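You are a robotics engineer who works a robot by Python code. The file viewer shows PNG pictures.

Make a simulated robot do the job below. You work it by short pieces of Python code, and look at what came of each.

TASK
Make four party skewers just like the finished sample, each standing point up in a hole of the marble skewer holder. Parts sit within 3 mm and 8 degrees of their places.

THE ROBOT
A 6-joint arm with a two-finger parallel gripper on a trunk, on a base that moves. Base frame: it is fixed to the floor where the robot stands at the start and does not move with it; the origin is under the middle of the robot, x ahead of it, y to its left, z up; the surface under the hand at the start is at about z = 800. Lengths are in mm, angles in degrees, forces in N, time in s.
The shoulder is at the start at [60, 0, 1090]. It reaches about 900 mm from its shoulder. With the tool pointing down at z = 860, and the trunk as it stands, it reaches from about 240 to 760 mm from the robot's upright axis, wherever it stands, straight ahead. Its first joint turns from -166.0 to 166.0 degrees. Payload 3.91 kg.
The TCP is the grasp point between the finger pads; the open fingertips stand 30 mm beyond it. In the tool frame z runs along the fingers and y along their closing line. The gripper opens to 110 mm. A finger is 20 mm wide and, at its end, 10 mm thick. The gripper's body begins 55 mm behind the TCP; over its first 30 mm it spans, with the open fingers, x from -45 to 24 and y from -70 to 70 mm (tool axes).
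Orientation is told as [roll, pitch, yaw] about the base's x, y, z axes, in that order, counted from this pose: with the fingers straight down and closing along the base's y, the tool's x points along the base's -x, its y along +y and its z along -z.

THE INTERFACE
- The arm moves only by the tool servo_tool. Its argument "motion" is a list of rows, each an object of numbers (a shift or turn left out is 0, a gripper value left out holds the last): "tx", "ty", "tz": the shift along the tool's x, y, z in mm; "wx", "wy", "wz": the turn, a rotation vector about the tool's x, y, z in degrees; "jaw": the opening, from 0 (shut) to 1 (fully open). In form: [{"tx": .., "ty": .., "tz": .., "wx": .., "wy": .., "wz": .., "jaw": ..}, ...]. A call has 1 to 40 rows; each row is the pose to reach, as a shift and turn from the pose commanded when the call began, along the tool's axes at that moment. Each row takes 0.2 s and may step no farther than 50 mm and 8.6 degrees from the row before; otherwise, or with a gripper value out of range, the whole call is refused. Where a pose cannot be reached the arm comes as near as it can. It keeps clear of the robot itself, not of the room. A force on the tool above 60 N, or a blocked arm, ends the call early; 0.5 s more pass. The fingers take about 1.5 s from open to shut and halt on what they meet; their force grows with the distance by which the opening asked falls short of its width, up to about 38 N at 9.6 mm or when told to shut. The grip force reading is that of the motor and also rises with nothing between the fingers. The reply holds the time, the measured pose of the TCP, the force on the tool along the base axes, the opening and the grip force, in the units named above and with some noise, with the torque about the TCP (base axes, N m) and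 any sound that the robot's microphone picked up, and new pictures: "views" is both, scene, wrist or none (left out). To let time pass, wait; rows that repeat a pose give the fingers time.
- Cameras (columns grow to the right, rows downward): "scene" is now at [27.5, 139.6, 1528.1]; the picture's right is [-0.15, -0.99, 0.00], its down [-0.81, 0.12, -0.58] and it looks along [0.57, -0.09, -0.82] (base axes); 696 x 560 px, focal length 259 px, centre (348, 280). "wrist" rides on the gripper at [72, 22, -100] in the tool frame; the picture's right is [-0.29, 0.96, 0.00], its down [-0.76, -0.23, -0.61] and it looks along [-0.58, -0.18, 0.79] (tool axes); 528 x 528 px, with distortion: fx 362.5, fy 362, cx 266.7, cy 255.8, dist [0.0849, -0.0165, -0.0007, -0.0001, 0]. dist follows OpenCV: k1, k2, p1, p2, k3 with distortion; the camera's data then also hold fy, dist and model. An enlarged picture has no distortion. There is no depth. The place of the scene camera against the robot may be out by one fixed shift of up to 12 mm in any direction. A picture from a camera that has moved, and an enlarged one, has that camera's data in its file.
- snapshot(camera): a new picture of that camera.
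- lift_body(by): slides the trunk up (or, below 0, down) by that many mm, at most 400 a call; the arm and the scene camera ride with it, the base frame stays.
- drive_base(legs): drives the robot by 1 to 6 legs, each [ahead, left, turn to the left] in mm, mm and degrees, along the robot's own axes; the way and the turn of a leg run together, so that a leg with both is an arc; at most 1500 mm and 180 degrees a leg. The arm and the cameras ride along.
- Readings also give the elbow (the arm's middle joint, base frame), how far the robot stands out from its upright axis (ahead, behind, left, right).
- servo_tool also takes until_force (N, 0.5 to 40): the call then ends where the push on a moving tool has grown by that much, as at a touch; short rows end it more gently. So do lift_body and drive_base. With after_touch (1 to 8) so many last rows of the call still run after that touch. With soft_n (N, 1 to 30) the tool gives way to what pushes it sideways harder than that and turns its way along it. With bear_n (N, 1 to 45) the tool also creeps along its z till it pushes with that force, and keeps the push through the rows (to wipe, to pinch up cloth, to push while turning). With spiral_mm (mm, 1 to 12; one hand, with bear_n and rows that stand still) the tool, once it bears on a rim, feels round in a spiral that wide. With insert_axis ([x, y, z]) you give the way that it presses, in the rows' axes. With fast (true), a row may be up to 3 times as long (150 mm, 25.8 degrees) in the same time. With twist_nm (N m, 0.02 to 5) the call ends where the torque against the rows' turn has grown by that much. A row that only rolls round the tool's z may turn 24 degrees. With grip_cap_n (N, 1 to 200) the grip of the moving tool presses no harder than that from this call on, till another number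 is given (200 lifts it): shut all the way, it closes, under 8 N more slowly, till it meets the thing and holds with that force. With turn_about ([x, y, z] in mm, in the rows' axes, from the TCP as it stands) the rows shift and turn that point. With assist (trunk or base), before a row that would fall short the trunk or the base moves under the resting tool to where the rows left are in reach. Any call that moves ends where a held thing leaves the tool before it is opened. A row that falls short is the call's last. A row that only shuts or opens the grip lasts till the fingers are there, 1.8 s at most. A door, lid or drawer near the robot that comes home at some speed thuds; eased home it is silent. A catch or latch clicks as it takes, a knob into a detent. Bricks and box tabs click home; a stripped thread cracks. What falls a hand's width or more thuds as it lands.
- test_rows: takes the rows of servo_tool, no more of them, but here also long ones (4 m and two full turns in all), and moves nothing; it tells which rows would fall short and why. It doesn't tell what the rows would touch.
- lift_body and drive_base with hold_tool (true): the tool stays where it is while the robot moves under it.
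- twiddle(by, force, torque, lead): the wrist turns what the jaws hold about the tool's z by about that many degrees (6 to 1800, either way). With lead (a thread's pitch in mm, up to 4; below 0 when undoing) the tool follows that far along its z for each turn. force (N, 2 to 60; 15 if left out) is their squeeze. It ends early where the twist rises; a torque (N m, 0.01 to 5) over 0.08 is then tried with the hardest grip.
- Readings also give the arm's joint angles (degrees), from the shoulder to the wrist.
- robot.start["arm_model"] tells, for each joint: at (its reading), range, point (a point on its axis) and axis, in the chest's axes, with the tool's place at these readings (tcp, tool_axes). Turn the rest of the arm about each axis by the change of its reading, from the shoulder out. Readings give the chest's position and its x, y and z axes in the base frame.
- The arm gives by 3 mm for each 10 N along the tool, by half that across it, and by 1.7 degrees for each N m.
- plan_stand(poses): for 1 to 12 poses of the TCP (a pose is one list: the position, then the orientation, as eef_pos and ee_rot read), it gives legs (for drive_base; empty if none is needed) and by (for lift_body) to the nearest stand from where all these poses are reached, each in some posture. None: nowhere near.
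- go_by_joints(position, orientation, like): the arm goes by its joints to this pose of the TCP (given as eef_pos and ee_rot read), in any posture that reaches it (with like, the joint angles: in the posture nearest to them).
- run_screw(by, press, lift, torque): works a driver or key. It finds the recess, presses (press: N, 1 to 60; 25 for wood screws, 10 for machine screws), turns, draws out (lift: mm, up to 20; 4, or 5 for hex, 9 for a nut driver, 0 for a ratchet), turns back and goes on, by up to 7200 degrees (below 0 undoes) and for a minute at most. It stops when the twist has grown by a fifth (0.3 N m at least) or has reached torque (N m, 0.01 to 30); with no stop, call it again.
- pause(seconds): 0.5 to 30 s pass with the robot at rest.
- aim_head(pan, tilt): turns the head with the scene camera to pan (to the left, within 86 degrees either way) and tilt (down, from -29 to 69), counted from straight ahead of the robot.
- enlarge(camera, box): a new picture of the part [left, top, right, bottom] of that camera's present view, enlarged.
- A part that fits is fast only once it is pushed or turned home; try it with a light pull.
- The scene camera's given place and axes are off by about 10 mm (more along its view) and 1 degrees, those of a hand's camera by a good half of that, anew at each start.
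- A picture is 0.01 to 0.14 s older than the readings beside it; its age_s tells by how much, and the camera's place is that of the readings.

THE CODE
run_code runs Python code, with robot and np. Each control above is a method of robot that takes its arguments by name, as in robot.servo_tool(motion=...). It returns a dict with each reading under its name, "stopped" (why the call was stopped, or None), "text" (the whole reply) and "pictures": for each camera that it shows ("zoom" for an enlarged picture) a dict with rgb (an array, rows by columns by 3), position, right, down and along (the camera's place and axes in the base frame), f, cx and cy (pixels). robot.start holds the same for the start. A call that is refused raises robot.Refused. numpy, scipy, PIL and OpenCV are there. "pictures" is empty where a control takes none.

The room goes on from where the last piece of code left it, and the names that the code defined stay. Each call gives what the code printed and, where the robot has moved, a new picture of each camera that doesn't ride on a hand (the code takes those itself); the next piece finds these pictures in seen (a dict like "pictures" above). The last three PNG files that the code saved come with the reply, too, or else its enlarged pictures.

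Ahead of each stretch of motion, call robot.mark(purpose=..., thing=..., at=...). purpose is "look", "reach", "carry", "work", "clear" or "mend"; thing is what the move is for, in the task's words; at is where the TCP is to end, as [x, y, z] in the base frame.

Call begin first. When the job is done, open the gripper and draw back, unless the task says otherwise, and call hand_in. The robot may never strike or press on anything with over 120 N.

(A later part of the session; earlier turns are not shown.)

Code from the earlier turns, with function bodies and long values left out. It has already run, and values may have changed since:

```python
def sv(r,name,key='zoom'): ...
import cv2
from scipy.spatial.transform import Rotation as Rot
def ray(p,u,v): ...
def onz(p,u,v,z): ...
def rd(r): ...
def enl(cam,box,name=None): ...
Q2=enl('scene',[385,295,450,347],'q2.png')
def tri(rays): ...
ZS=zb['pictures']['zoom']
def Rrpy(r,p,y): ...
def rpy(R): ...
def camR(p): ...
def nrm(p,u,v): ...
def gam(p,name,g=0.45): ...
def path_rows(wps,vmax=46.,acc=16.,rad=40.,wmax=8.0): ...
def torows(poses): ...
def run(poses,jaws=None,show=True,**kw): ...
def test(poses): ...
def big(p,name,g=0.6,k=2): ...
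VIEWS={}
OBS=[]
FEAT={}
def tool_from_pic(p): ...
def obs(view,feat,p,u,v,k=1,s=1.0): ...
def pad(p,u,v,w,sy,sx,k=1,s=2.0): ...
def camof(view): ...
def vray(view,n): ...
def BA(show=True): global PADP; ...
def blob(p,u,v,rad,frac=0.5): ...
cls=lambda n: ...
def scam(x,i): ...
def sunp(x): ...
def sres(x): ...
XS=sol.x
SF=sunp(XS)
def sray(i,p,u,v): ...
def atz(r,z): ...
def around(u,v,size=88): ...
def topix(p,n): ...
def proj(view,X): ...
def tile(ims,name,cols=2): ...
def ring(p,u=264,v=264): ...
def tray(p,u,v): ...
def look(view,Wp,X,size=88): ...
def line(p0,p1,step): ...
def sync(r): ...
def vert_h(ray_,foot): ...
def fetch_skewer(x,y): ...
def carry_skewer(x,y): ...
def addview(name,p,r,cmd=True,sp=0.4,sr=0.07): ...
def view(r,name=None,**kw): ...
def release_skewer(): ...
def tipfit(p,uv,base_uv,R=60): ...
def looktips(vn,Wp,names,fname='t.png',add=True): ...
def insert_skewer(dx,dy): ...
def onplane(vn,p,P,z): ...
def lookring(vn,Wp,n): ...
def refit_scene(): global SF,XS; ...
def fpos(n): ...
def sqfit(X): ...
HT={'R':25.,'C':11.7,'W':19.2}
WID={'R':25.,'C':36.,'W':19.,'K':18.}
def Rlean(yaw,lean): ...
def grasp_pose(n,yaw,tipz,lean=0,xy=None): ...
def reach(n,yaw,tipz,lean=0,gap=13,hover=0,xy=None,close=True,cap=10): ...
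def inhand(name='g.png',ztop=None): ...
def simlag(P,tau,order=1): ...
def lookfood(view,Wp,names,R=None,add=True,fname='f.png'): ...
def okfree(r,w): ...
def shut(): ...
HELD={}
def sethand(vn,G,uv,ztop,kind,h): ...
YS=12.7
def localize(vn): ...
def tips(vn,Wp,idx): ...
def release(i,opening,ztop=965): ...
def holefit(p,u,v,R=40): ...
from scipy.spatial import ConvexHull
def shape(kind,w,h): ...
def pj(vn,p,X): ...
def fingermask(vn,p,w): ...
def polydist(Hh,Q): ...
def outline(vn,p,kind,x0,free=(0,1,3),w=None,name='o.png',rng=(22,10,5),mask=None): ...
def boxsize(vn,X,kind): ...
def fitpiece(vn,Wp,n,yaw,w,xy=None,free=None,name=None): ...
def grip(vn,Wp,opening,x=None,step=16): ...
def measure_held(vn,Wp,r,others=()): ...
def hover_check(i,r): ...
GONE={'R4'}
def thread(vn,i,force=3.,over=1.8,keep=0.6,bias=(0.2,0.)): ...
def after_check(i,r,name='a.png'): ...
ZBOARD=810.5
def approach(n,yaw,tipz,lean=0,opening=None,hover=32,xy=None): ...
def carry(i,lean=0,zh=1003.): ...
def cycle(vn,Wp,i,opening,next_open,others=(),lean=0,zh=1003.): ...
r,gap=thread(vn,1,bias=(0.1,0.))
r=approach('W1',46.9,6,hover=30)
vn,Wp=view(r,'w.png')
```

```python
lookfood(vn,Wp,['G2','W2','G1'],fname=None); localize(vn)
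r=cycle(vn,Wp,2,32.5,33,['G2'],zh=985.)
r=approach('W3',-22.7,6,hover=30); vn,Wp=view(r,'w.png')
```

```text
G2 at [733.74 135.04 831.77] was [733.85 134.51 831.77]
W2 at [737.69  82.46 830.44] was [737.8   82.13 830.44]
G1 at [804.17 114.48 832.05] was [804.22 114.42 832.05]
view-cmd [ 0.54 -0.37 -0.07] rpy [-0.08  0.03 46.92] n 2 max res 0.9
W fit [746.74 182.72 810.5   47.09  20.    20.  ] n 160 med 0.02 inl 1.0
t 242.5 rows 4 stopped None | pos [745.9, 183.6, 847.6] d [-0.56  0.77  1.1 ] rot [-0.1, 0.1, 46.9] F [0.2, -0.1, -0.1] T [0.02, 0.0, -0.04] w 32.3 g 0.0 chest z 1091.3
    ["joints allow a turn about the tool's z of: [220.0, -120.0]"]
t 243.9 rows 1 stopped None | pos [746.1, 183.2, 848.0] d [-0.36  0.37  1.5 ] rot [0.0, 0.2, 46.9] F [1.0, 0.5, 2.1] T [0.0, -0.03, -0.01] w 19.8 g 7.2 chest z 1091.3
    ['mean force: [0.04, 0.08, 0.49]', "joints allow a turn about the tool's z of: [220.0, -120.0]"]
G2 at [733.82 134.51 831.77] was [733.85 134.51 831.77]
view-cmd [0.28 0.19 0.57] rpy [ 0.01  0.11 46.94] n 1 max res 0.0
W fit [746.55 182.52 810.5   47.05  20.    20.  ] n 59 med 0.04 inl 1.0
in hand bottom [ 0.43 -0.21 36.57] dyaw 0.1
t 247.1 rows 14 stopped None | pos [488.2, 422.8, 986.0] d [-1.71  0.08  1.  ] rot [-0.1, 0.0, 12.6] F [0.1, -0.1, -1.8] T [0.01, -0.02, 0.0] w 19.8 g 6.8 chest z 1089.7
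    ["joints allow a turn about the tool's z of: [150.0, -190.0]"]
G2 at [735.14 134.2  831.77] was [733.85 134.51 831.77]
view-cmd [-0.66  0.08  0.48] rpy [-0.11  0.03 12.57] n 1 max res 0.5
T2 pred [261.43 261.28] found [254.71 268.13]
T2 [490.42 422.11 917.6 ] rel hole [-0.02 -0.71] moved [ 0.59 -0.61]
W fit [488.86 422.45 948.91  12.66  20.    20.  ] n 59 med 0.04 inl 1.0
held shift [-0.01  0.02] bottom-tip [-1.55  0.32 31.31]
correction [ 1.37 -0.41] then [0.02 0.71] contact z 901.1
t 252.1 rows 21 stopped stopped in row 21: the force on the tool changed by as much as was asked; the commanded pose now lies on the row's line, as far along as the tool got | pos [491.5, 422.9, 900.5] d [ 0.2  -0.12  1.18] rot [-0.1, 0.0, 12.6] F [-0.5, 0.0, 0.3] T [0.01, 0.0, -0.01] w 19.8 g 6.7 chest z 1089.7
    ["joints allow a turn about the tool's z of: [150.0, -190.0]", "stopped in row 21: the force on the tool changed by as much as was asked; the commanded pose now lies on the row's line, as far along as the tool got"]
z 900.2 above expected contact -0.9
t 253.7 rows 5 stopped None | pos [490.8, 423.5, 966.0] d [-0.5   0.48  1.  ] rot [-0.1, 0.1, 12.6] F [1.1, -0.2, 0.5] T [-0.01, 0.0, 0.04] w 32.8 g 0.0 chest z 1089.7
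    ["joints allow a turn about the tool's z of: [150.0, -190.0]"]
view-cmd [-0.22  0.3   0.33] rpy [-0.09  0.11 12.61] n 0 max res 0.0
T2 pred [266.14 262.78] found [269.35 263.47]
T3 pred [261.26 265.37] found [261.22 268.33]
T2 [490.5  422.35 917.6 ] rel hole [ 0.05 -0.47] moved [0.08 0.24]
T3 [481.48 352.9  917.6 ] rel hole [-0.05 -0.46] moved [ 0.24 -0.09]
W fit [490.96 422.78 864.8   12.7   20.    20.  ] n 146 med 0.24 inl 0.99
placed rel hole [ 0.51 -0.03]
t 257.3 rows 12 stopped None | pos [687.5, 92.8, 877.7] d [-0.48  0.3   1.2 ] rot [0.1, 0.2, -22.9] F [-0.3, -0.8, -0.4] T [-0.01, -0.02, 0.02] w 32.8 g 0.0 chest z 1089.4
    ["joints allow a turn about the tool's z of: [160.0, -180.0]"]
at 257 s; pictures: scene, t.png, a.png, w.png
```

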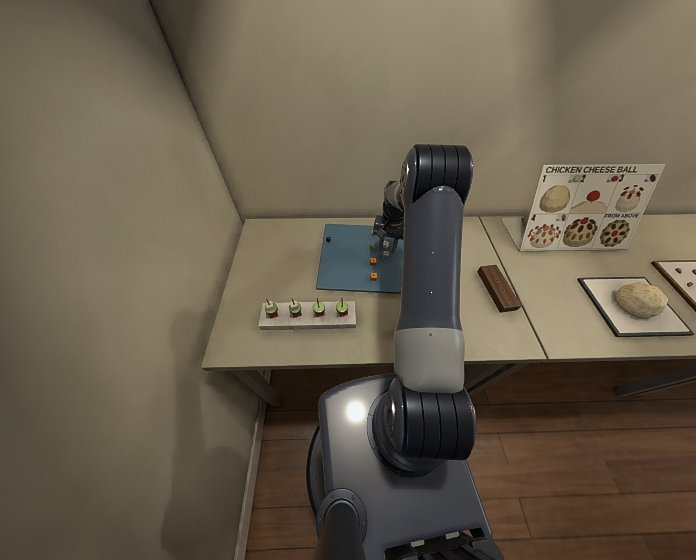

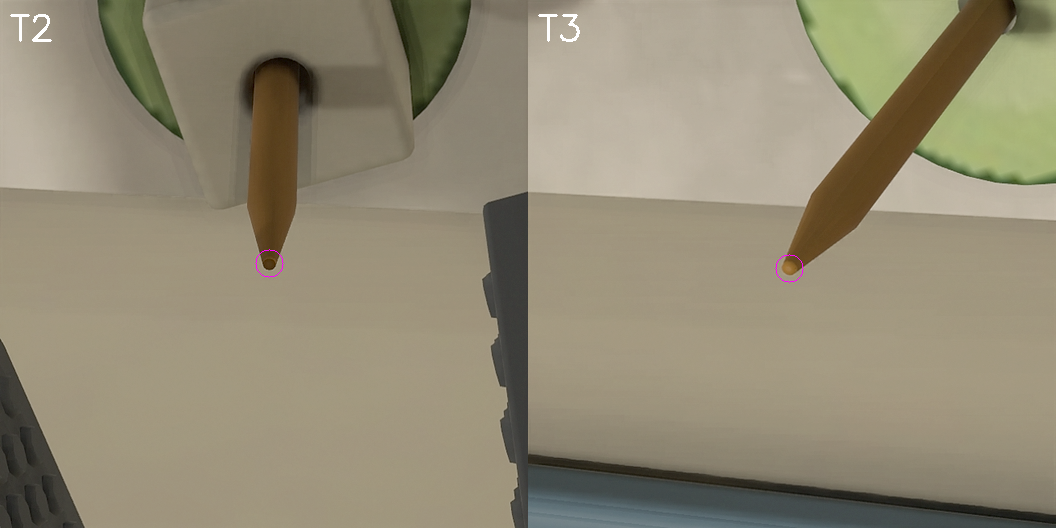

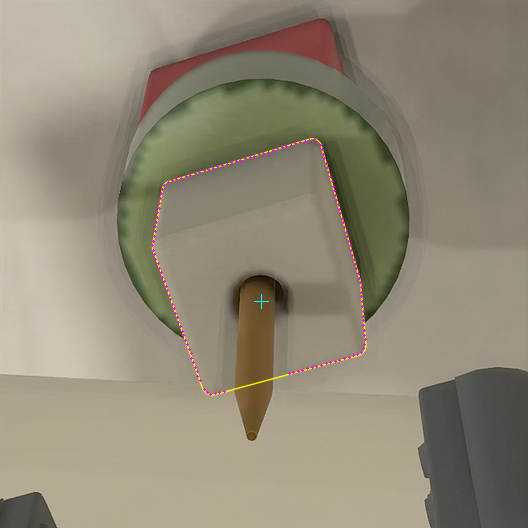

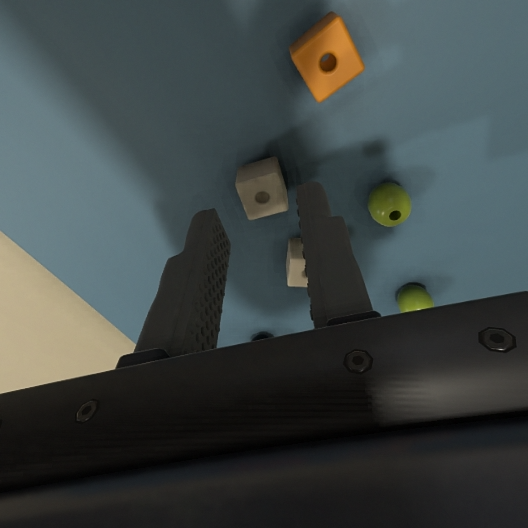

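```python
lookfood(vn,Wp,['G2','O1'],fname=None); localize(vn)
r=cycle(vn,Wp,3,32.8,33,['G2','O1'],zh=985.)
r=approach('W2',47.2,6,hover=30); vn,Wp=view(r,'w.png')
```

```text
G2 at [733.91 135.14 831.77] was [733.85 134.51 831.77]
O1 at [661.7  146.08 830.45] was [661.88 145.52 830.45]
view-cmd [ 0.37 -0.33  0.02] rpy [  0.1    0.13 -22.92] n 2 max res 1.1
W fit [688.23  92.6  810.5  -22.63  20.    20.  ] n 160 med 0.45 inl 1.0
t 258.4 rows 4 stopped None | pos [686.2, 92.8, 847.8] d [-1.83  0.11  1.3 ] rot [0.1, 0.2, -22.9] F [0.8, -0.3, -0.5] T [-0.05, 0.0, -0.02] w 32.8 g 0.1 chest z 1089.4
    ["joints allow a turn about the tool's z of: [160.0, -180.0]"]
t 259.8 rows 1 stopped None | pos [686.3, 92.9, 847.8] d [-1.73  0.21  1.3 ] rot [-0.1, 0.3, -22.6] F [0.4, -0.3, -0.9] T [0.02, 0.01, 0.01] w 19.9 g 7.1 chest z 1089.4
    ['mean force: [-0.05, -0.07, 0.07]', "joints allow a turn about the tool's z of: [160.0, -180.0]"]
G2 at [734.04 134.41 831.77] was [733.85 134.51 831.77]
O1 at [661.79 145.53 830.45] was [661.88 145.52 830.45]
view-cmd [-0.42  0.26  0.38] rpy [ -0.1    0.26 -22.58] n 2 max res 0.5
W fit [688.35  92.42 810.5  -22.72  20.    20.  ] n 56 med 0.09 inl 1.0
in hand bottom [-1.04 -0.15 36.38] dyaw -0.1
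t 263.4 rows 13 stopped None | pos [479.2, 353.5, 985.7] d [-0.93  0.98  0.7 ] rot [-0.1, -0.1, 12.6] F [0.2, 0.8, -0.4] T [0.0, 0.02, 0.02] w 19.9 g 7.5 chest z 1089.7
    ["joints allow a turn about the tool's z of: [160.0, -180.0]"]
O2 at [595.87 158.61 830.66] was [596.49 158.18 830.66]
O1 at [661.21 145.88 830.45] was [661.88 145.52 830.45]
G2 at [733.22 134.65 831.77] was [733.85 134.51 831.77]
view-cmd [0.01 0.43 0.56] rpy [-0.12 -0.1  12.63] n 3 max res 0.4
T3 pred [262.14 261.45] found [259.61 259.13]
T3 [481.26 352.7  917.6 ] rel hole [-0.28 -0.66] moved [-0.23 -0.2 ]
W fit [481.16 353.02 949.19  12.47  20.    20.  ] n 57 med 0.16 inl 0.96
held shift [-0.12  0.05] bottom-tip [ 0.01  0.26 31.59]
correction [ 0.07 -0.21] then [0.28 0.66] contact z 901.0
t 268.4 rows 21 stopped stopped in row 21: the force on the tool changed by as much as was asked; the commanded pose now lies on the row's line, as far along as the tool got | pos [481.5, 354.3, 902.6] d [1.02 1.34 3.42] rot [0.0, -0.1, 12.6] F [-0.7, 0.2, 1.3] T [0.03, 0.02, -0.01] w 19.9 g 7.1 chest z 1089.7
    ["joints allow a turn about the tool's z of: [160.0, -180.0]", "stopped in row 21: the force on the tool changed by as much as was asked; the commanded pose now lies on the row's line, as far along as the tool got"]
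z 901.5 above expected contact 0.5
t 270.1 rows 5 stopped None | pos [480.7, 353.0, 966.0] d [0.22 0.04 1.  ] rot [-0.1, 0.0, 12.6] F [-0.1, 0.0, 0.0] T [0.0, -0.02, -0.03] w 32.9 g 0.1 chest z 1089.7
    ["joints allow a turn about the tool's z of: [160.0, -180.0]"]
O2 at [596.56 157.43 830.66] was [596.49 158.18 830.66]
O1 at [662.14 144.71 830.45] was [661.88 145.52 830.45]
view-cmd [0.   0.28 0.18] rpy [-0.09 -0.03 12.68] n 2 max res 0.6
T3 pred [263.76 260.68] found [263.71 261.6 ]
T4 pred [259.07 263.47] found [244.17 263.3 ]
T3 [481.34 352.69 917.6 ] rel hole [-0.2  -0.67] moved [ 0.08 -0.01]
T4 [472.54 283.75 917.6 ] rel hole [-0.09 -0.17] moved [-0.09 -1.12]
W fit [481.65 352.92 864.9   12.53  20.    20.  ] n 146 med 0.25 inl 1.0
placed rel hole [ 0.12 -0.44]
t 273.6 rows 12 stopped None | pos [736.5, 81.7, 877.9] d [-1.3  -0.43  1.4 ] rot [0.2, 0.1, 47.1] F [-0.1, -0.1, 0.5] T [0.0, -0.02, -0.02] w 32.9 g 0.1 chest z 1090.1
    ["joints allow a turn about the tool's z of: [230.0, -110.0]"]
at 274 s; pictures: scene, t.png, a.png, w.png
```

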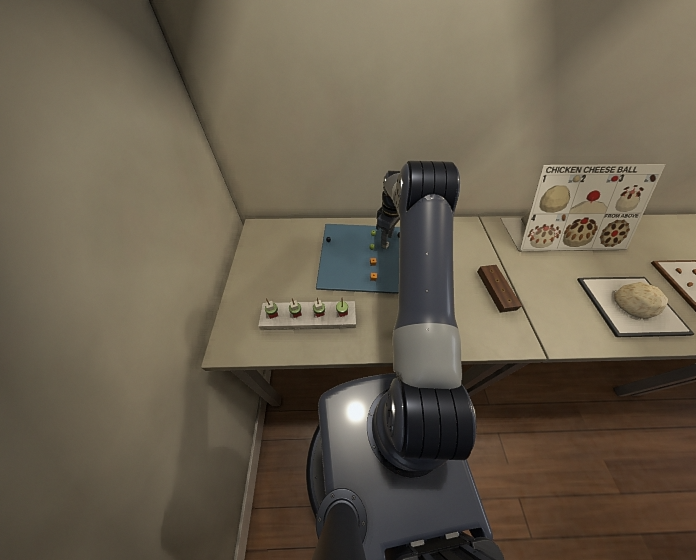

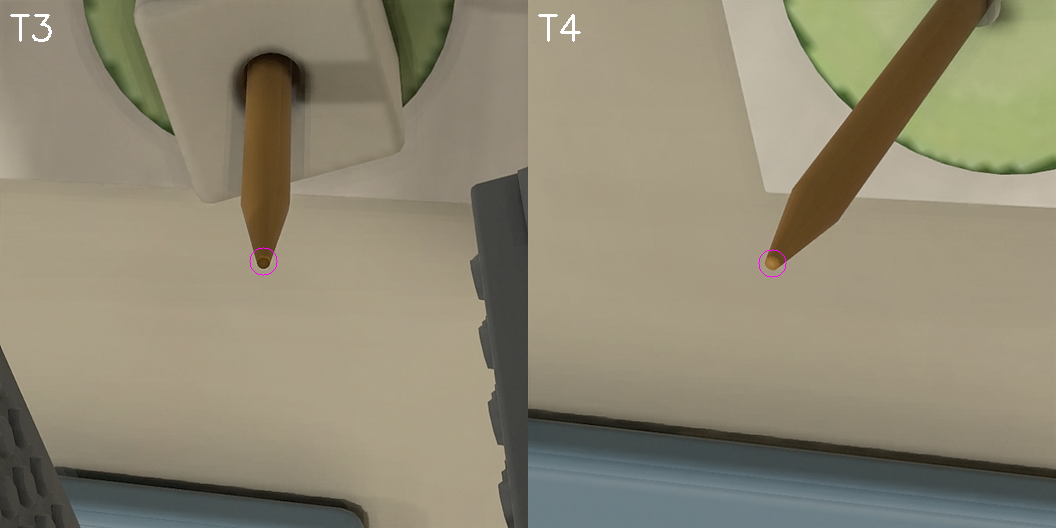

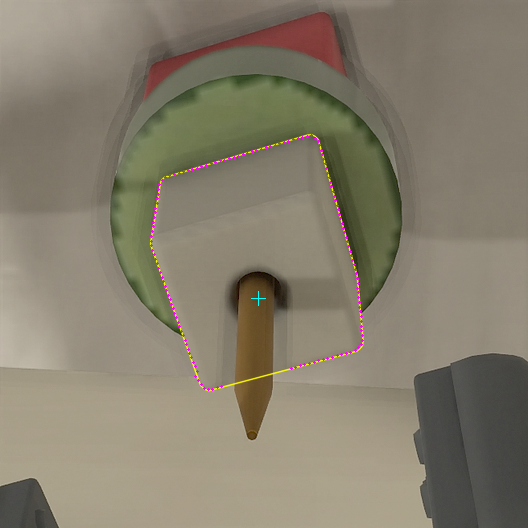

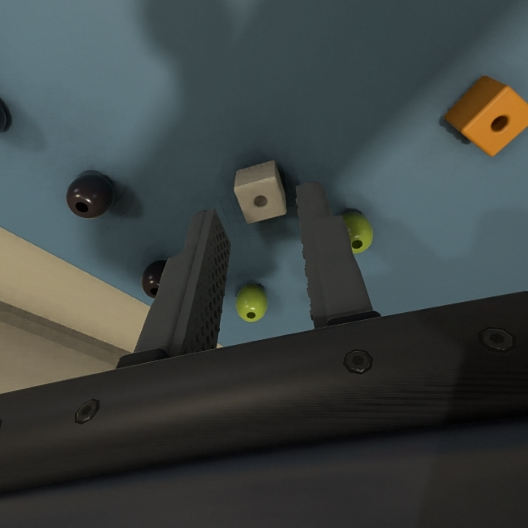

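```python
lookfood(vn,Wp,['O1','G1'],fname=None); localize(vn)
r=cycle(vn,Wp,4,32.9,31,['O1'],zh=985.)
FEAT['K1']=np.array([795.7,291.4,831.7])
r=approach('K1',12.7,4.5,hover=32); vn,Wp=view(r,'w.png')
```

```text
O1 at [662.44 146.11 830.45] was [661.88 145.52 830.45]
G1 at [805.17 114.37 832.05] was [804.22 114.42 832.05]
view-cmd [-0.94 -0.21 -0.3 ] rpy [ 0.19  0.08 47.16] n 1 max res 1.0
W fit [738.29  82.27 810.5   47.3   20.    20.  ] n 160 med 0.03 inl 0.99
t 274.7 rows 4 stopped None | pos [738.4, 83.1, 846.8] d [-0.35  0.8   0.3 ] rot [0.2, 0.2, 47.1] F [-0.1, -0.8, -0.3] T [-0.03, 0.0, 0.0] w 32.9 g 0.0 chest z 1090.1
    ["joints allow a turn about the tool's z of: [230.0, -110.0]"]
t 276.3 rows 1 stopped None | pos [738.6, 82.8, 846.9] d [-0.15  0.5   0.4 ] rot [0.1, 0.1, 47.1] F [-0.1, 0.2, -0.4] T [0.02, -0.02, -0.01] w 19.6 g 7.7 chest z 1090.1
    ['mean force: [0.14, 0.11, 0.11]', "joints allow a turn about the tool's z of: [230.0, -110.0]"]
view-cmd [-0.13  0.42  0.  ] rpy [ 0.05  0.09 47.16] n 0 max res 0.0
W fit [738.78  82.48 810.5   47.36  20.    20.  ] n 56 med 0.57 inl 1.0
in hand bottom [ 0.01 -0.31 36.  ] dyaw 0.2
t 280.0 rows 13 stopped None | pos [472.1, 284.7, 985.6] d [-0.08  0.95  0.6 ] rot [0.0, -0.1, 12.8] F [-0.5, 0.0, 0.1] T [0.04, 0.04, -0.01] w 19.6 g 8.2 chest z 1089.9
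    ["joints allow a turn about the tool's z of: [170.0, -170.0]"]
O2 at [596.8  157.74 830.66] was [596.49 158.18 830.66]
O1 at [662.45 145.05 830.45] was [661.88 145.52 830.45]
view-cmd [ 0.12  0.63 -0.11] rpy [ 0.   -0.1  12.76] n 2 max res 0.4
T4 pred [264.46 259.76] found [268.99 259.03]
T4 [472.5  284.13 917.6 ] rel hole [-0.13  0.22] moved [-0.04  0.38]
W fit [472.38 284.15 948.89  12.97  20.    20.  ] n 57 med 0.45 inl 1.0
held shift [-0.04  0.06] bottom-tip [-0.08 -0.04 31.29]
correction [0.21 0.17] then [ 0.13 -0.22] contact z 901.0
t 285.0 rows 21 stopped stopped in row 21: the force on the tool changed by as much as was asked; the commanded pose now lies on the row's line, as far along as the tool got | pos [472.5, 282.6, 901.5] d [-0.02 -1.11  2.3 ] rot [0.0, 0.0, 12.8] F [-0.5, 0.5, 1.7] T [0.02, -0.02, 0.01] w 19.6 g 7.8 chest z 1089.9
    ["joints allow a turn about the tool's z of: [170.0, -170.0]", "stopped in row 21: the force on the tool changed by as much as was asked; the commanded pose now lies on the row's line, as far along as the tool got"]
z 900.4 above expected contact -0.6
t 286.6 rows 5 stopped None | pos [472.6, 284.6, 966.1] d [0.08 0.89 1.1 ] rot [0.0, -0.1, 12.8] F [0.4, 0.3, -0.1] T [0.04, 0.0, -0.01] w 30.7 g 0.1 chest z 1089.9
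    ["joints allow a turn about the tool's z of: [170.0, -170.0]"]
O2 at [597.66 158.41 830.66] was [596.49 158.18 830.66]
O1 at [663.26 145.7  830.45] was [661.88 145.52 830.45]
view-cmd [ 0.23  0.03 -0.01] rpy [-0.03 -0.08 12.76] n 2 max res 1.0
T4 pred [262.41 260.79] found [262.02 264.53]
T4 [472.82 284.08 917.6 ] rel hole [0.19 0.16] moved [ 0.32 -0.05]
W fit [472.61 283.41 864.9   12.82  20.    20.  ] n 147 med 0.02 inl 0.99
placed rel hole [-0.01 -0.51]
t 289.8 rows 11 stopped None | pos [794.8, 292.4, 877.7] d [-0.9  1.   0.7] rot [0.0, 0.0, 12.8] F [-0.7, 0.2, -0.7] T [-0.01, 0.01, 0.03] w 30.7 g 0.1 chest z 1090.8
    ["joints allow a turn about the tool's z of: [170.0, -160.0]"]
at 290 s; pictures: scene, t.png, a.png, w.png
```

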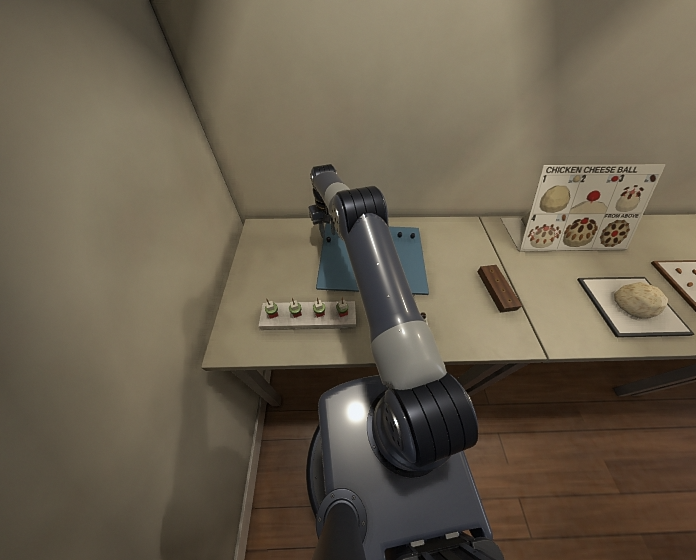

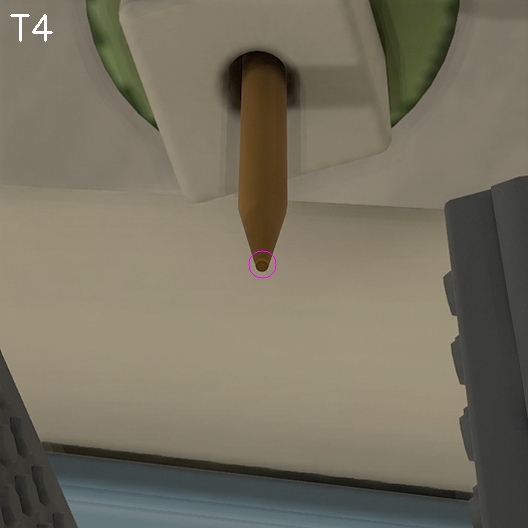

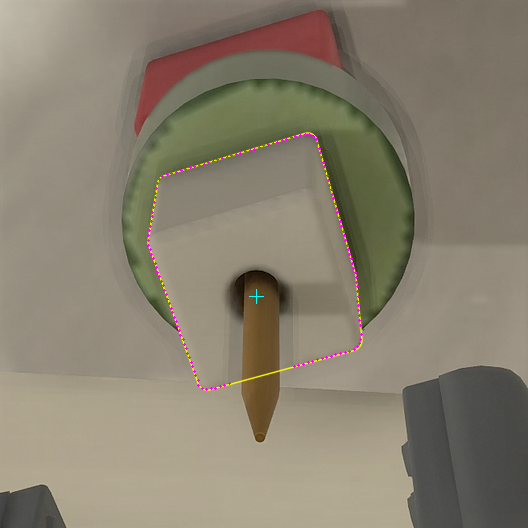

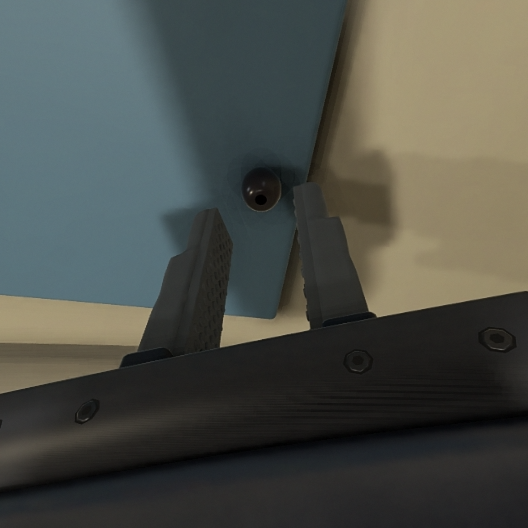

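```python
def olivehole(vn,Wp,X):
    z,_=look(vn,Wp,X); u,v=topix(z,proj(vn,X)); o,Rc=camof(vn); R=int(5.2*z['f']/(Rc.T@(np.array(X)-o))[2])
    g=cv2.GaussianBlur(z['rgb'].astype(np.float32).sum(2),(0,0),1.5); x0,y0=int(u-R),int(v-R); s=g[y0:y0+2*R,x0:x0+2*R]
    lo=np.percentile(s,5); hi=np.percentile(s,45); m=cv2.morphologyEx((s<lo+0.45*(hi-lo)).astype(np.uint8),cv2.MORPH_OPEN,np.ones((9,9),np.uint8))
    c=max(cv2.findContours(m,cv2.RETR_EXTERNAL,cv2.CHAIN_APPROX_NONE)[0],key=cv2.contourArea); (x,y),(a,b),an=cv2.fitEllipse(c)
    im=(255*(z['rgb']/255.)**0.5).astype(np.uint8); cv2.ellipse(im,((x+x0,y+y0),(a,b),an),(255,0,255),1)
    d=max(a,b)*(Rc.T@(np.array(X)-o))[2]/z['f']
    return nrm(z,x+x0+.5,y+y0+.5),d,im
x,im=fitpiece(vn,Wp,'K1',0,30.7,free=(0,1,4))
m,d,im2=olivehole(vn,Wp,[x[0],x[1],ZBOARD+21.4]); print('hole dia',d,[atz(vray(vn,m),ZBOARD+h) for h in (21,21.4,22)],'height if upright',vert_h(vray(vn,m),x[:3]))
# sample stack check in the scene pictures
def sproj(i,p,X):
    o,R=scam(XS,i); c=(np.atleast_2d(X)-o)@R; return c[:,:2]/c[:,2:]*p['f']+[p['cx'],p['cy']]
Sc=(SF['Sc1']+SF['Sc3'])/2; ims=[]
for i,p in ((0,ZS),(1,Q2)):
    I=(255*(p['rgb']/255.)**0.7).astype(np.uint8); z0=0
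    for k in 'RCWK':
        X=shape(k,WID[k],HT[k])@Rot.from_euler('z',YS,degrees=True).as_matrix().T+Sc+[0,0,z0]; z0+=HT[k]; U=sproj(i,p,X)
        cv2.polylines(I,[(U[ConvexHull(U).vertices]*16-8).astype(np.int32)],True,(0,255,255),1,cv2.LINE_AA,4)
    ims.append(cv2.resize(I[70:420,180:530],(700,700),interpolation=cv2.INTER_CUBIC))
tile([im,im2],'o.png'); tile(ims,'s.png')
```

```text
K fit [795.84 291.23 810.5    0.    19.22  21.4 ] n 160 med 0.88 inl 0.73
hole dia 5.2751464860487 [array([795.92, 291.08, 831.5 ]), array([795.71, 291.1 , 831.9 ]), array([795.38, 291.13, 832.5 ])] height if upright (np.float64(21.180054113691995), np.float64(0.1423218487337864))
at 290 s; pictures: o.png, s.png
```

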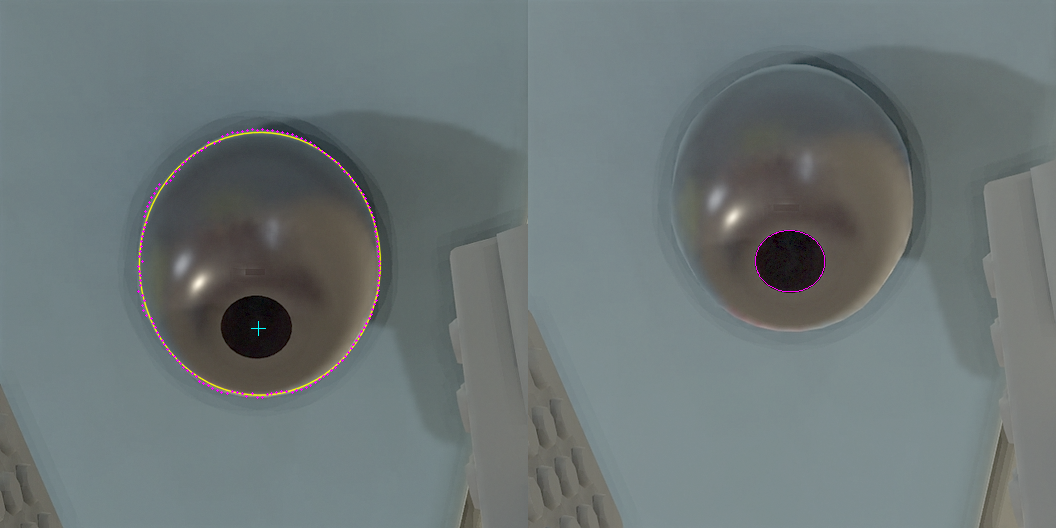

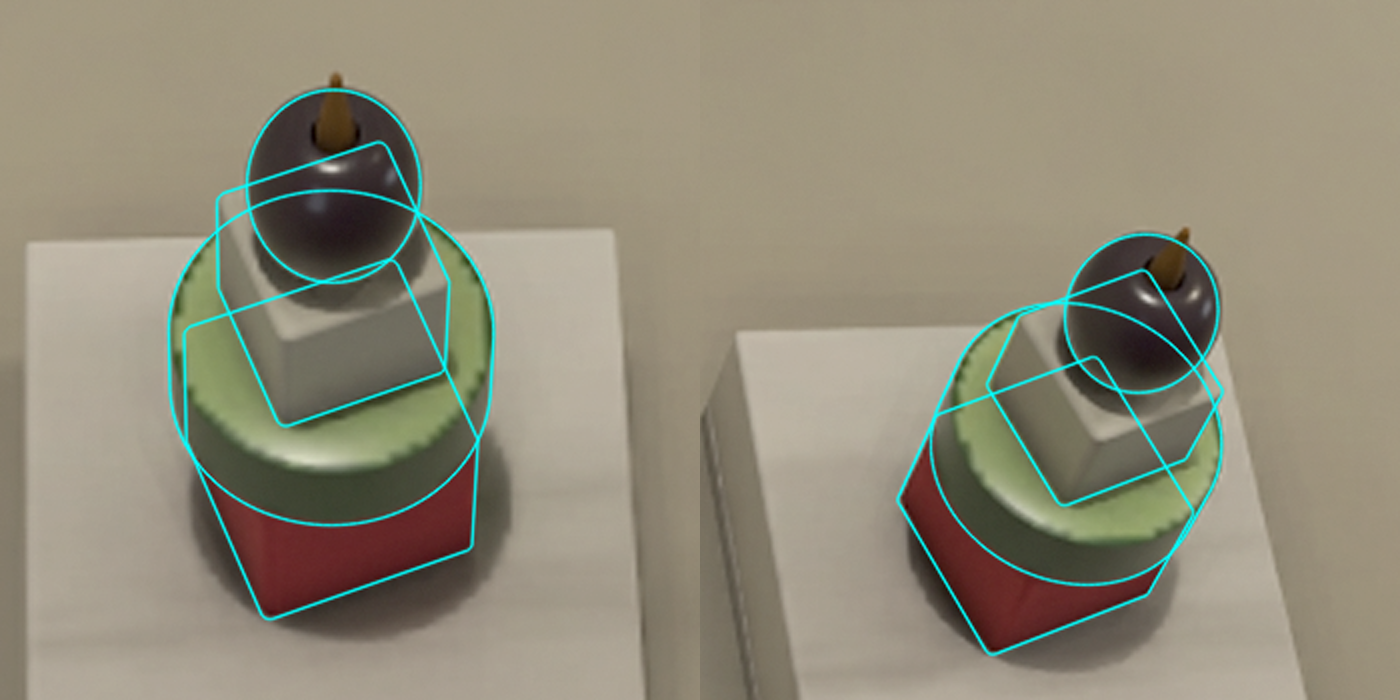

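```python
WID['K']=19.2; HT['K']=21.5; KS=1.19
def olive_tilt(vn,Wp):
    V=VIEWS[vn]; B=V['p']+V['R']@HELD['bot']; top=B+[0,0,21.3]
    m,d,im=olivehole(vn,Wp,top); e=(atz(vray(vn,m),top[2])-top)[:2]; print('olive hole offset',e,'dia',round(d,2),'tilt deg',np.degrees(np.linalg.norm(e)/10.7).round(1)); return e,im
r,vn,Wp=grip(vn,Wp,30.7); measure_held(vn,Wp,r); GONE.add('K1'); e,imh=olive_tilt(vn,Wp)
assert abs(HELD['bot'][1])<0.7 and abs(HELD['bot'][0])<2.5 and np.linalg.norm(e)<1.2
r=carry(1,0,982.); vn,Wp,sh=hover_check(1,r); e,imh2=olive_tilt(vn,Wp)
```

```text
K fit [795.75 291.22 810.5   12.7   19.2   21.5 ] n 160 med 0.73 inl 0.81
t 291.0 rows 4 stopped None | pos [795.9, 291.1, 844.0] d [ 0.13  0.07 -1.  ] rot [-0.1, 0.1, 12.7] F [-1.2, 0.2, 0.1] T [-0.01, 0.01, 0.01] w 30.7 g 0.0 chest z 1090.8
    ["joints allow a turn about the tool's z of: [170.0, -160.0]"]
t 292.5 rows 1 stopped None | pos [795.3, 290.9, 844.4] d [-0.47 -0.13 -0.6 ] rot [-0.1, 0.3, 12.7] F [-1.1, 0.1, 0.1] T [0.05, 0.0, 0.01] w 18.1 g 6.9 chest z 1090.8
    ['mean force: [-0.03, -0.09, 0.01]', "joints allow a turn about the tool's z of: [170.0, -160.0]"]
K fit [795.11 290.64 810.5   12.7   19.2   21.5 ] n 68 med 0.5 inl 0.91
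in hand bottom [ 0.6   0.03 33.97] dyaw -0.0
olive hole offset [ 0.05 -0.05] dia 5.19 tilt deg 0.4
t 296.0 rows 14 stopped None | pos [498.6, 493.0, 982.5] d [-0.31  0.12  0.5 ] rot [-0.2, 0.3, 12.7] F [-1.3, 0.2, 0.2] T [-0.01, 0.02, 0.01] w 18.1 g 6.6 chest z 1090.0
    ["joints allow a turn about the tool's z of: [140.0, -190.0]"]
view-cmd [0.01 0.07 0.08] rpy [-0.17  0.26 12.67] n 0 max res 0.0
T1 pred [264.25 260.18] found [257.12 273.01]
T1 [499.74 492.4  917.6 ] rel hole [0.4  0.09] moved [ 1.12 -0.68]
K fit [498.25 492.74 948.11  12.7   19.2   21.5 ] n 67 med 0.55 inl 0.75
held shift [0.05 0.03] bottom-tip [-1.53  0.32 30.51]
olive hole offset [ 0.04 -0.01] dia 5.22 tilt deg 0.2
at 296 s; pictures: scene, w.png, t.png, o.png
```

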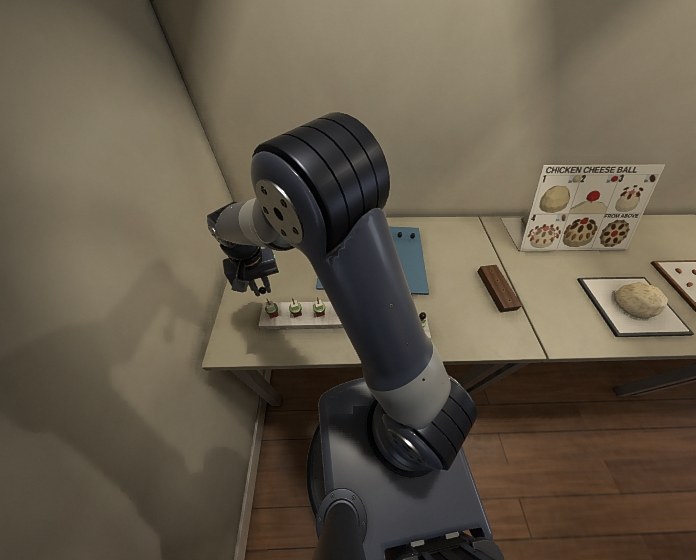

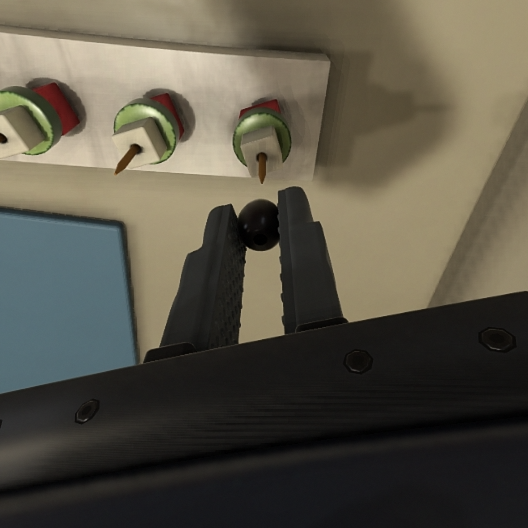

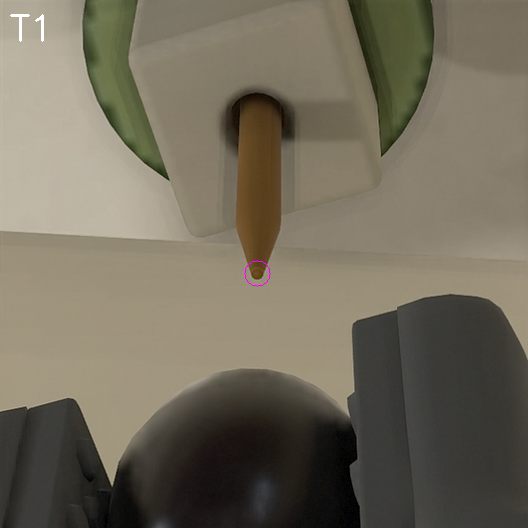

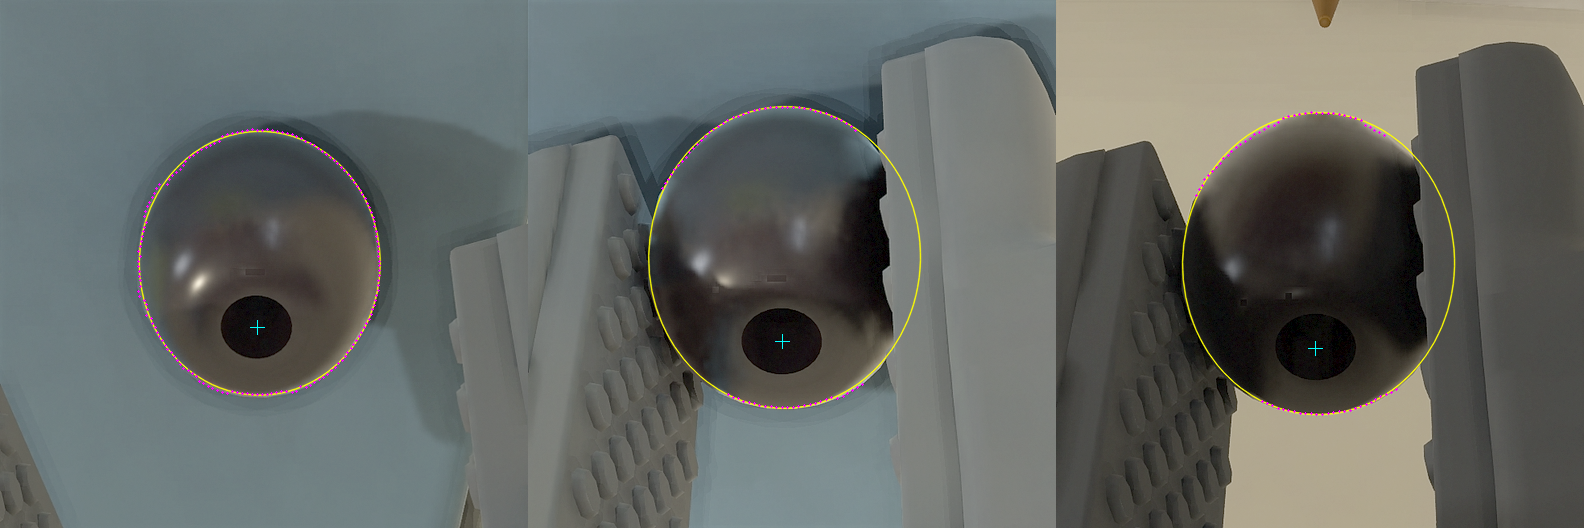

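```python
r,gap=thread(vn,1,bias=(0.,0.),over=2.2)
assert abs(gap)<2.2
r=release(1,31); after_check(1,r)
r=approach('K3',5,4.5,hover=32); vn,Wp=view(r,'w.png')
```

```text
correction [ 1.52 -0.41] then [-0.4  -0.09] contact z 918.9
t 300.3 rows 18 stopped stopped in row 18: the force on the tool changed by as much as was asked; the commanded pose now lies on the row's line, as far along as the tool got | pos [500.3, 493.3, 917.9] d [0.27 0.92 1.24] rot [-0.2, 0.3, 12.7] F [-0.2, -0.1, -0.3] T [0.0, 0.02, -0.02] w 18.1 g 6.5 chest z 1090.0
    ["joints allow a turn about the tool's z of: [140.0, -190.0]", "stopped in row 18: the force on the tool changed by as much as was asked; the commanded pose now lies on the row's line, as far along as the tool got"]
z 918.6 above expected contact -0.3
t 301.9 rows 5 stopped None | pos [501.1, 492.3, 967.6] d [ 1.07 -0.08  2.6 ] rot [-0.1, 0.4, 12.7] F [0.3, -0.2, 0.0] T [-0.01, 0.02, 0.04] w 31.2 g 0.0 chest z 1090.0
    ["joints allow a turn about the tool's z of: [140.0, -190.0]"]
view-cmd [0.68 0.52 0.7 ] rpy [-0.12  0.29 12.71] n 0 max res 0.0
T1 pred [263.98 263.6 ] found [271.85 263.5 ]
T2 pred [259.83 264.11] found [260.08 264.46]
T1 [499.77 493.   917.6 ] rel hole [0.43 0.69] moved [0.03 0.6 ]
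T2 [490.53 422.36 917.6 ] rel hole [ 0.08 -0.46] moved [0.03 0.01]
K fit [499.74 492.98 884.9   12.7   19.2   21.5 ] n 143 med 0.5 inl 0.95
placed rel hole [0.4  0.67]
t 306.1 rows 16 stopped None | pos [782.0, 14.7, 878.3] d [ 0.2  -0.07  1.3 ] rot [-0.3, 0.0, 5.2] F [0.6, 0.6, -0.3] T [-0.02, 0.01, 0.0] w 31.2 g 0.1 chest z 1089.9
    ["joints allow a turn about the tool's z of: [190.0, -150.0]"]
at 306 s; pictures: scene, t.png, a.png, w.png
```

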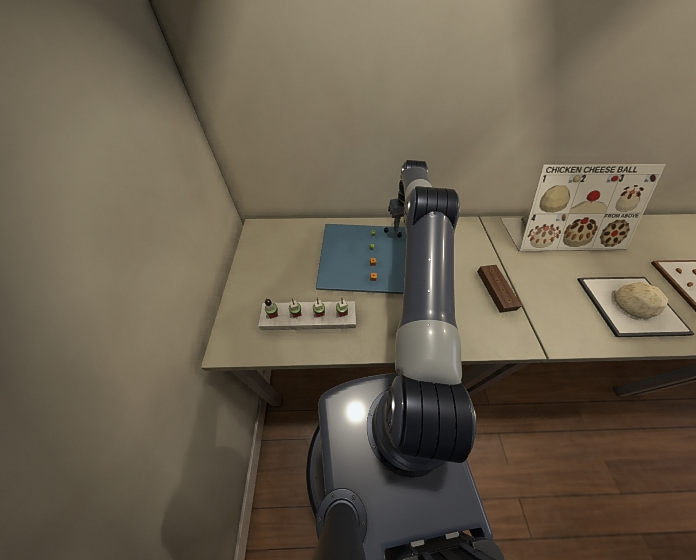

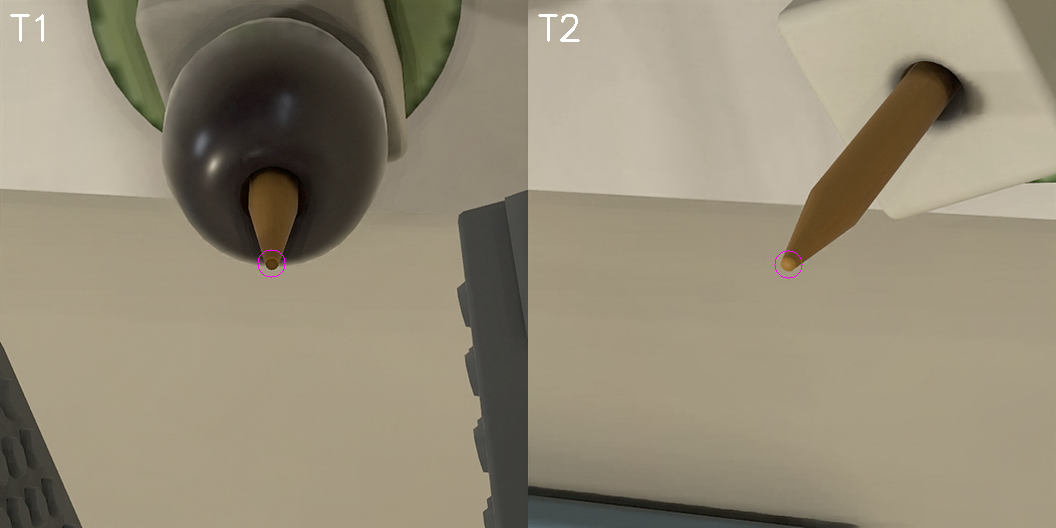

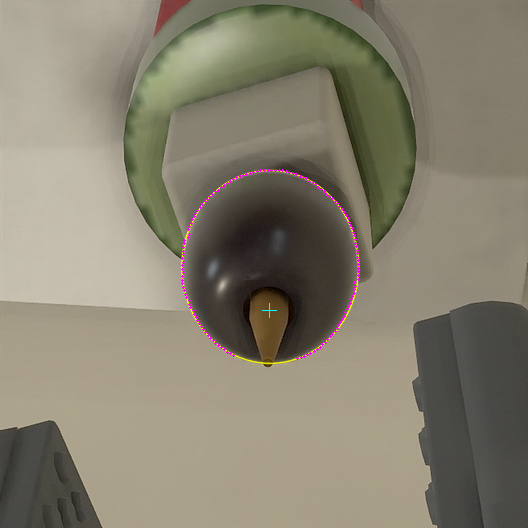

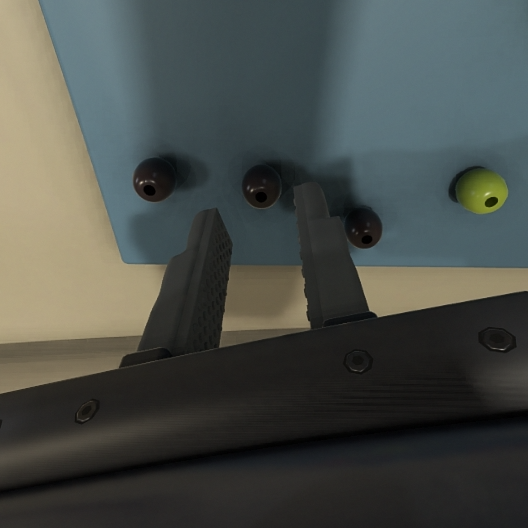

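```python
for n in ('K2','K4'):
    m,d,_=olivehole(vn,Wp,fpos(n)); print(n,atz(vray(vn,m),ZBOARD+21.3),fpos(n),d)
def olive_cycle(vn,Wp,i,opening,lean=0,zh=982.,next_open=31):
    n=HELD['plan'][0]
    r,vn,Wp=grip(vn,Wp,opening); measure_held(vn,Wp,r); GONE.add(n); e,_=olive_tilt(vn,Wp)
    assert abs(HELD['bot'][1])<0.7 and abs(HELD['bot'][0])<3.5 and np.linalg.norm(e)<0.9
    r=carry(i,lean,zh); vn,Wp,sh=hover_check(i,r); HELD['vn']=vn; e,_=olive_tilt(vn,Wp)
    assert np.linalg.norm(sh)<0.6 and np.linalg.norm(e)<0.9 and np.linalg.norm((FEAT['T%d'%i]-FEAT['H%d'%i])[:2])<3
    r,gap=thread(vn,i,bias=(0.,0.),over=2.2)
    assert abs(gap)<2.2
    r=release(i,next_open); after_check(i,r); return r
r=olive_cycle(vn,Wp,2,31.)
r=approach('K4',5,4.5,hover=32); vn,Wp=view(r,'w.png')
```

```text
K2 [814.07  60.57 831.8 ] [814.42  60.53 831.9 ] 5.412458713819076
K4 [768.1  -33.53 831.8 ] [768.81 -33.27 831.9 ] 5.540531179415854
K fit [780.92  14.69 810.5    5.    19.2   21.5 ] n 160 med 1.43 inl 0.76
t 307.4 rows 4 stopped None | pos [779.2, 16.6, 846.0] d [-1.57  2.04  1.  ] rot [-0.3, 0.0, 5.2] F [-0.1, -0.1, -0.1] T [-0.03, -0.02, -0.03] w 31.2 g 0.1 chest z 1089.9
    ["joints allow a turn about the tool's z of: [190.0, -150.0]"]
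t 308.5 rows 1 stopped None | pos [779.6, 16.6, 846.4] d [-1.17  2.04  1.4 ] rot [-0.1, 0.2, 5.2] F [0.7, -0.2, -0.3] T [0.01, 0.01, 0.03] w 18.4 g 8.9 chest z 1089.9
    ['mean force: [-0.02, -0.07, 0.06]', "joints allow a turn about the tool's z of: [190.0, -150.0]"]
K fit [781.    15.41 810.5    5.    19.2   21.5 ] n 69 med 0.48 inl 0.94
in hand bottom [-0.39  0.06 35.28] dyaw -0.2
olive hole offset [ 0.06 -0.11] dia 5.2 tilt deg 0.7
t 312.9 rows 17 stopped None | pos [489.9, 422.3, 983.0] d [0.03 0.38 1.  ] rot [-0.3, 0.0, 12.4] F [-0.1, 0.1, -0.3] T [0.03, 0.03, 0.01] w 18.6 g 8.9 chest z 1090.1
    ["joints allow a turn about the tool's z of: [150.0, -190.0]"]
G2 at [734.02 133.94 831.77] was [733.85 134.51 831.77]
view-cmd [0.34 0.35 0.15] rpy [-0.25 -0.01 12.45] n 1 max res 0.2
T2 pred [264.27 263.29] found [258.01 264.05]
T2 [490.56 421.84 917.6 ] rel hole [ 0.11 -0.98] moved [ 0.03 -0.52]
K fit [490.64 422.27 946.87  12.7   19.2   21.5 ] n 71 med 0.74 inl 0.73
held shift [0.04 0.01] bottom-tip [ 0.04  0.43 29.27]
olive hole offset [-0.   -0.07] dia 5.18 tilt deg 0.4
correction [ 0.07 -0.41] then [-0.11  0.98] contact z 920.0
t 317.3 rows 18 stopped stopped in row 18: the force on the tool changed by as much as was asked; the commanded pose now lies on the row's line, as far along as the tool got | pos [490.2, 422.6, 920.4] d [0.38 0.11 2.57] rot [-0.3, 0.0, 12.4] F [0.0, 0.3, 0.3] T [0.01, -0.02, 0.01] w 18.6 g 9.3 chest z 1090.1
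    ["joints allow a turn about the tool's z of: [150.0, -190.0]", "stopped in row 18: the force on the tool changed by as much as was asked; the commanded pose now lies on the row's line, as far along as the tool got"]
z 919.8 above expected contact -0.2
t 318.8 rows 5 stopped None | pos [490.2, 423.2, 965.5] d [0.38 0.71 0.5 ] rot [-0.3, 0.0, 12.4] F [0.5, -0.2, 0.9] T [0.04, 0.05, -0.01] w 31.5 g 0.1 chest z 1090.1
    ["joints allow a turn about the tool's z of: [150.0, -190.0]"]
G2 at [734.79 134.13 831.77] was [733.85 134.51 831.77]
view-cmd [0.18 0.36 0.01] rpy [-0.3   0.03 12.44] n 1 max res 0.4
T2 pred [265.98 265.5 ] found [276.42 263.57]
T3 pred [259.07 263.36] found [262.23 263.84]
T2 [490.45 422.65 917.6 ] rel hole [ 0.   -0.17] moved [-0.11  0.81]
T3 [481.39 352.92 917.6 ] rel hole [-0.14 -0.44] moved [0.06 0.22]
K fit [490.95 422.54 884.8   12.7   19.2   21.5 ] n 143 med 0.51 inl 0.92
placed rel hole [ 0.5  -0.28]
t 323.0 rows 15 stopped None | pos [769.4, -33.7, 878.6] d [ 0.59 -0.43  1.6 ] rot [0.2, 0.2, 5.0] F [0.1, 0.2, 0.4] T [0.06, -0.04, 0.0] w 31.5 g 0.0 chest z 1090.2
    ["joints allow a turn about the tool's z of: [190.0, -140.0]"]
at 323 s; pictures: scene, t.png, a.png, w.png
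```

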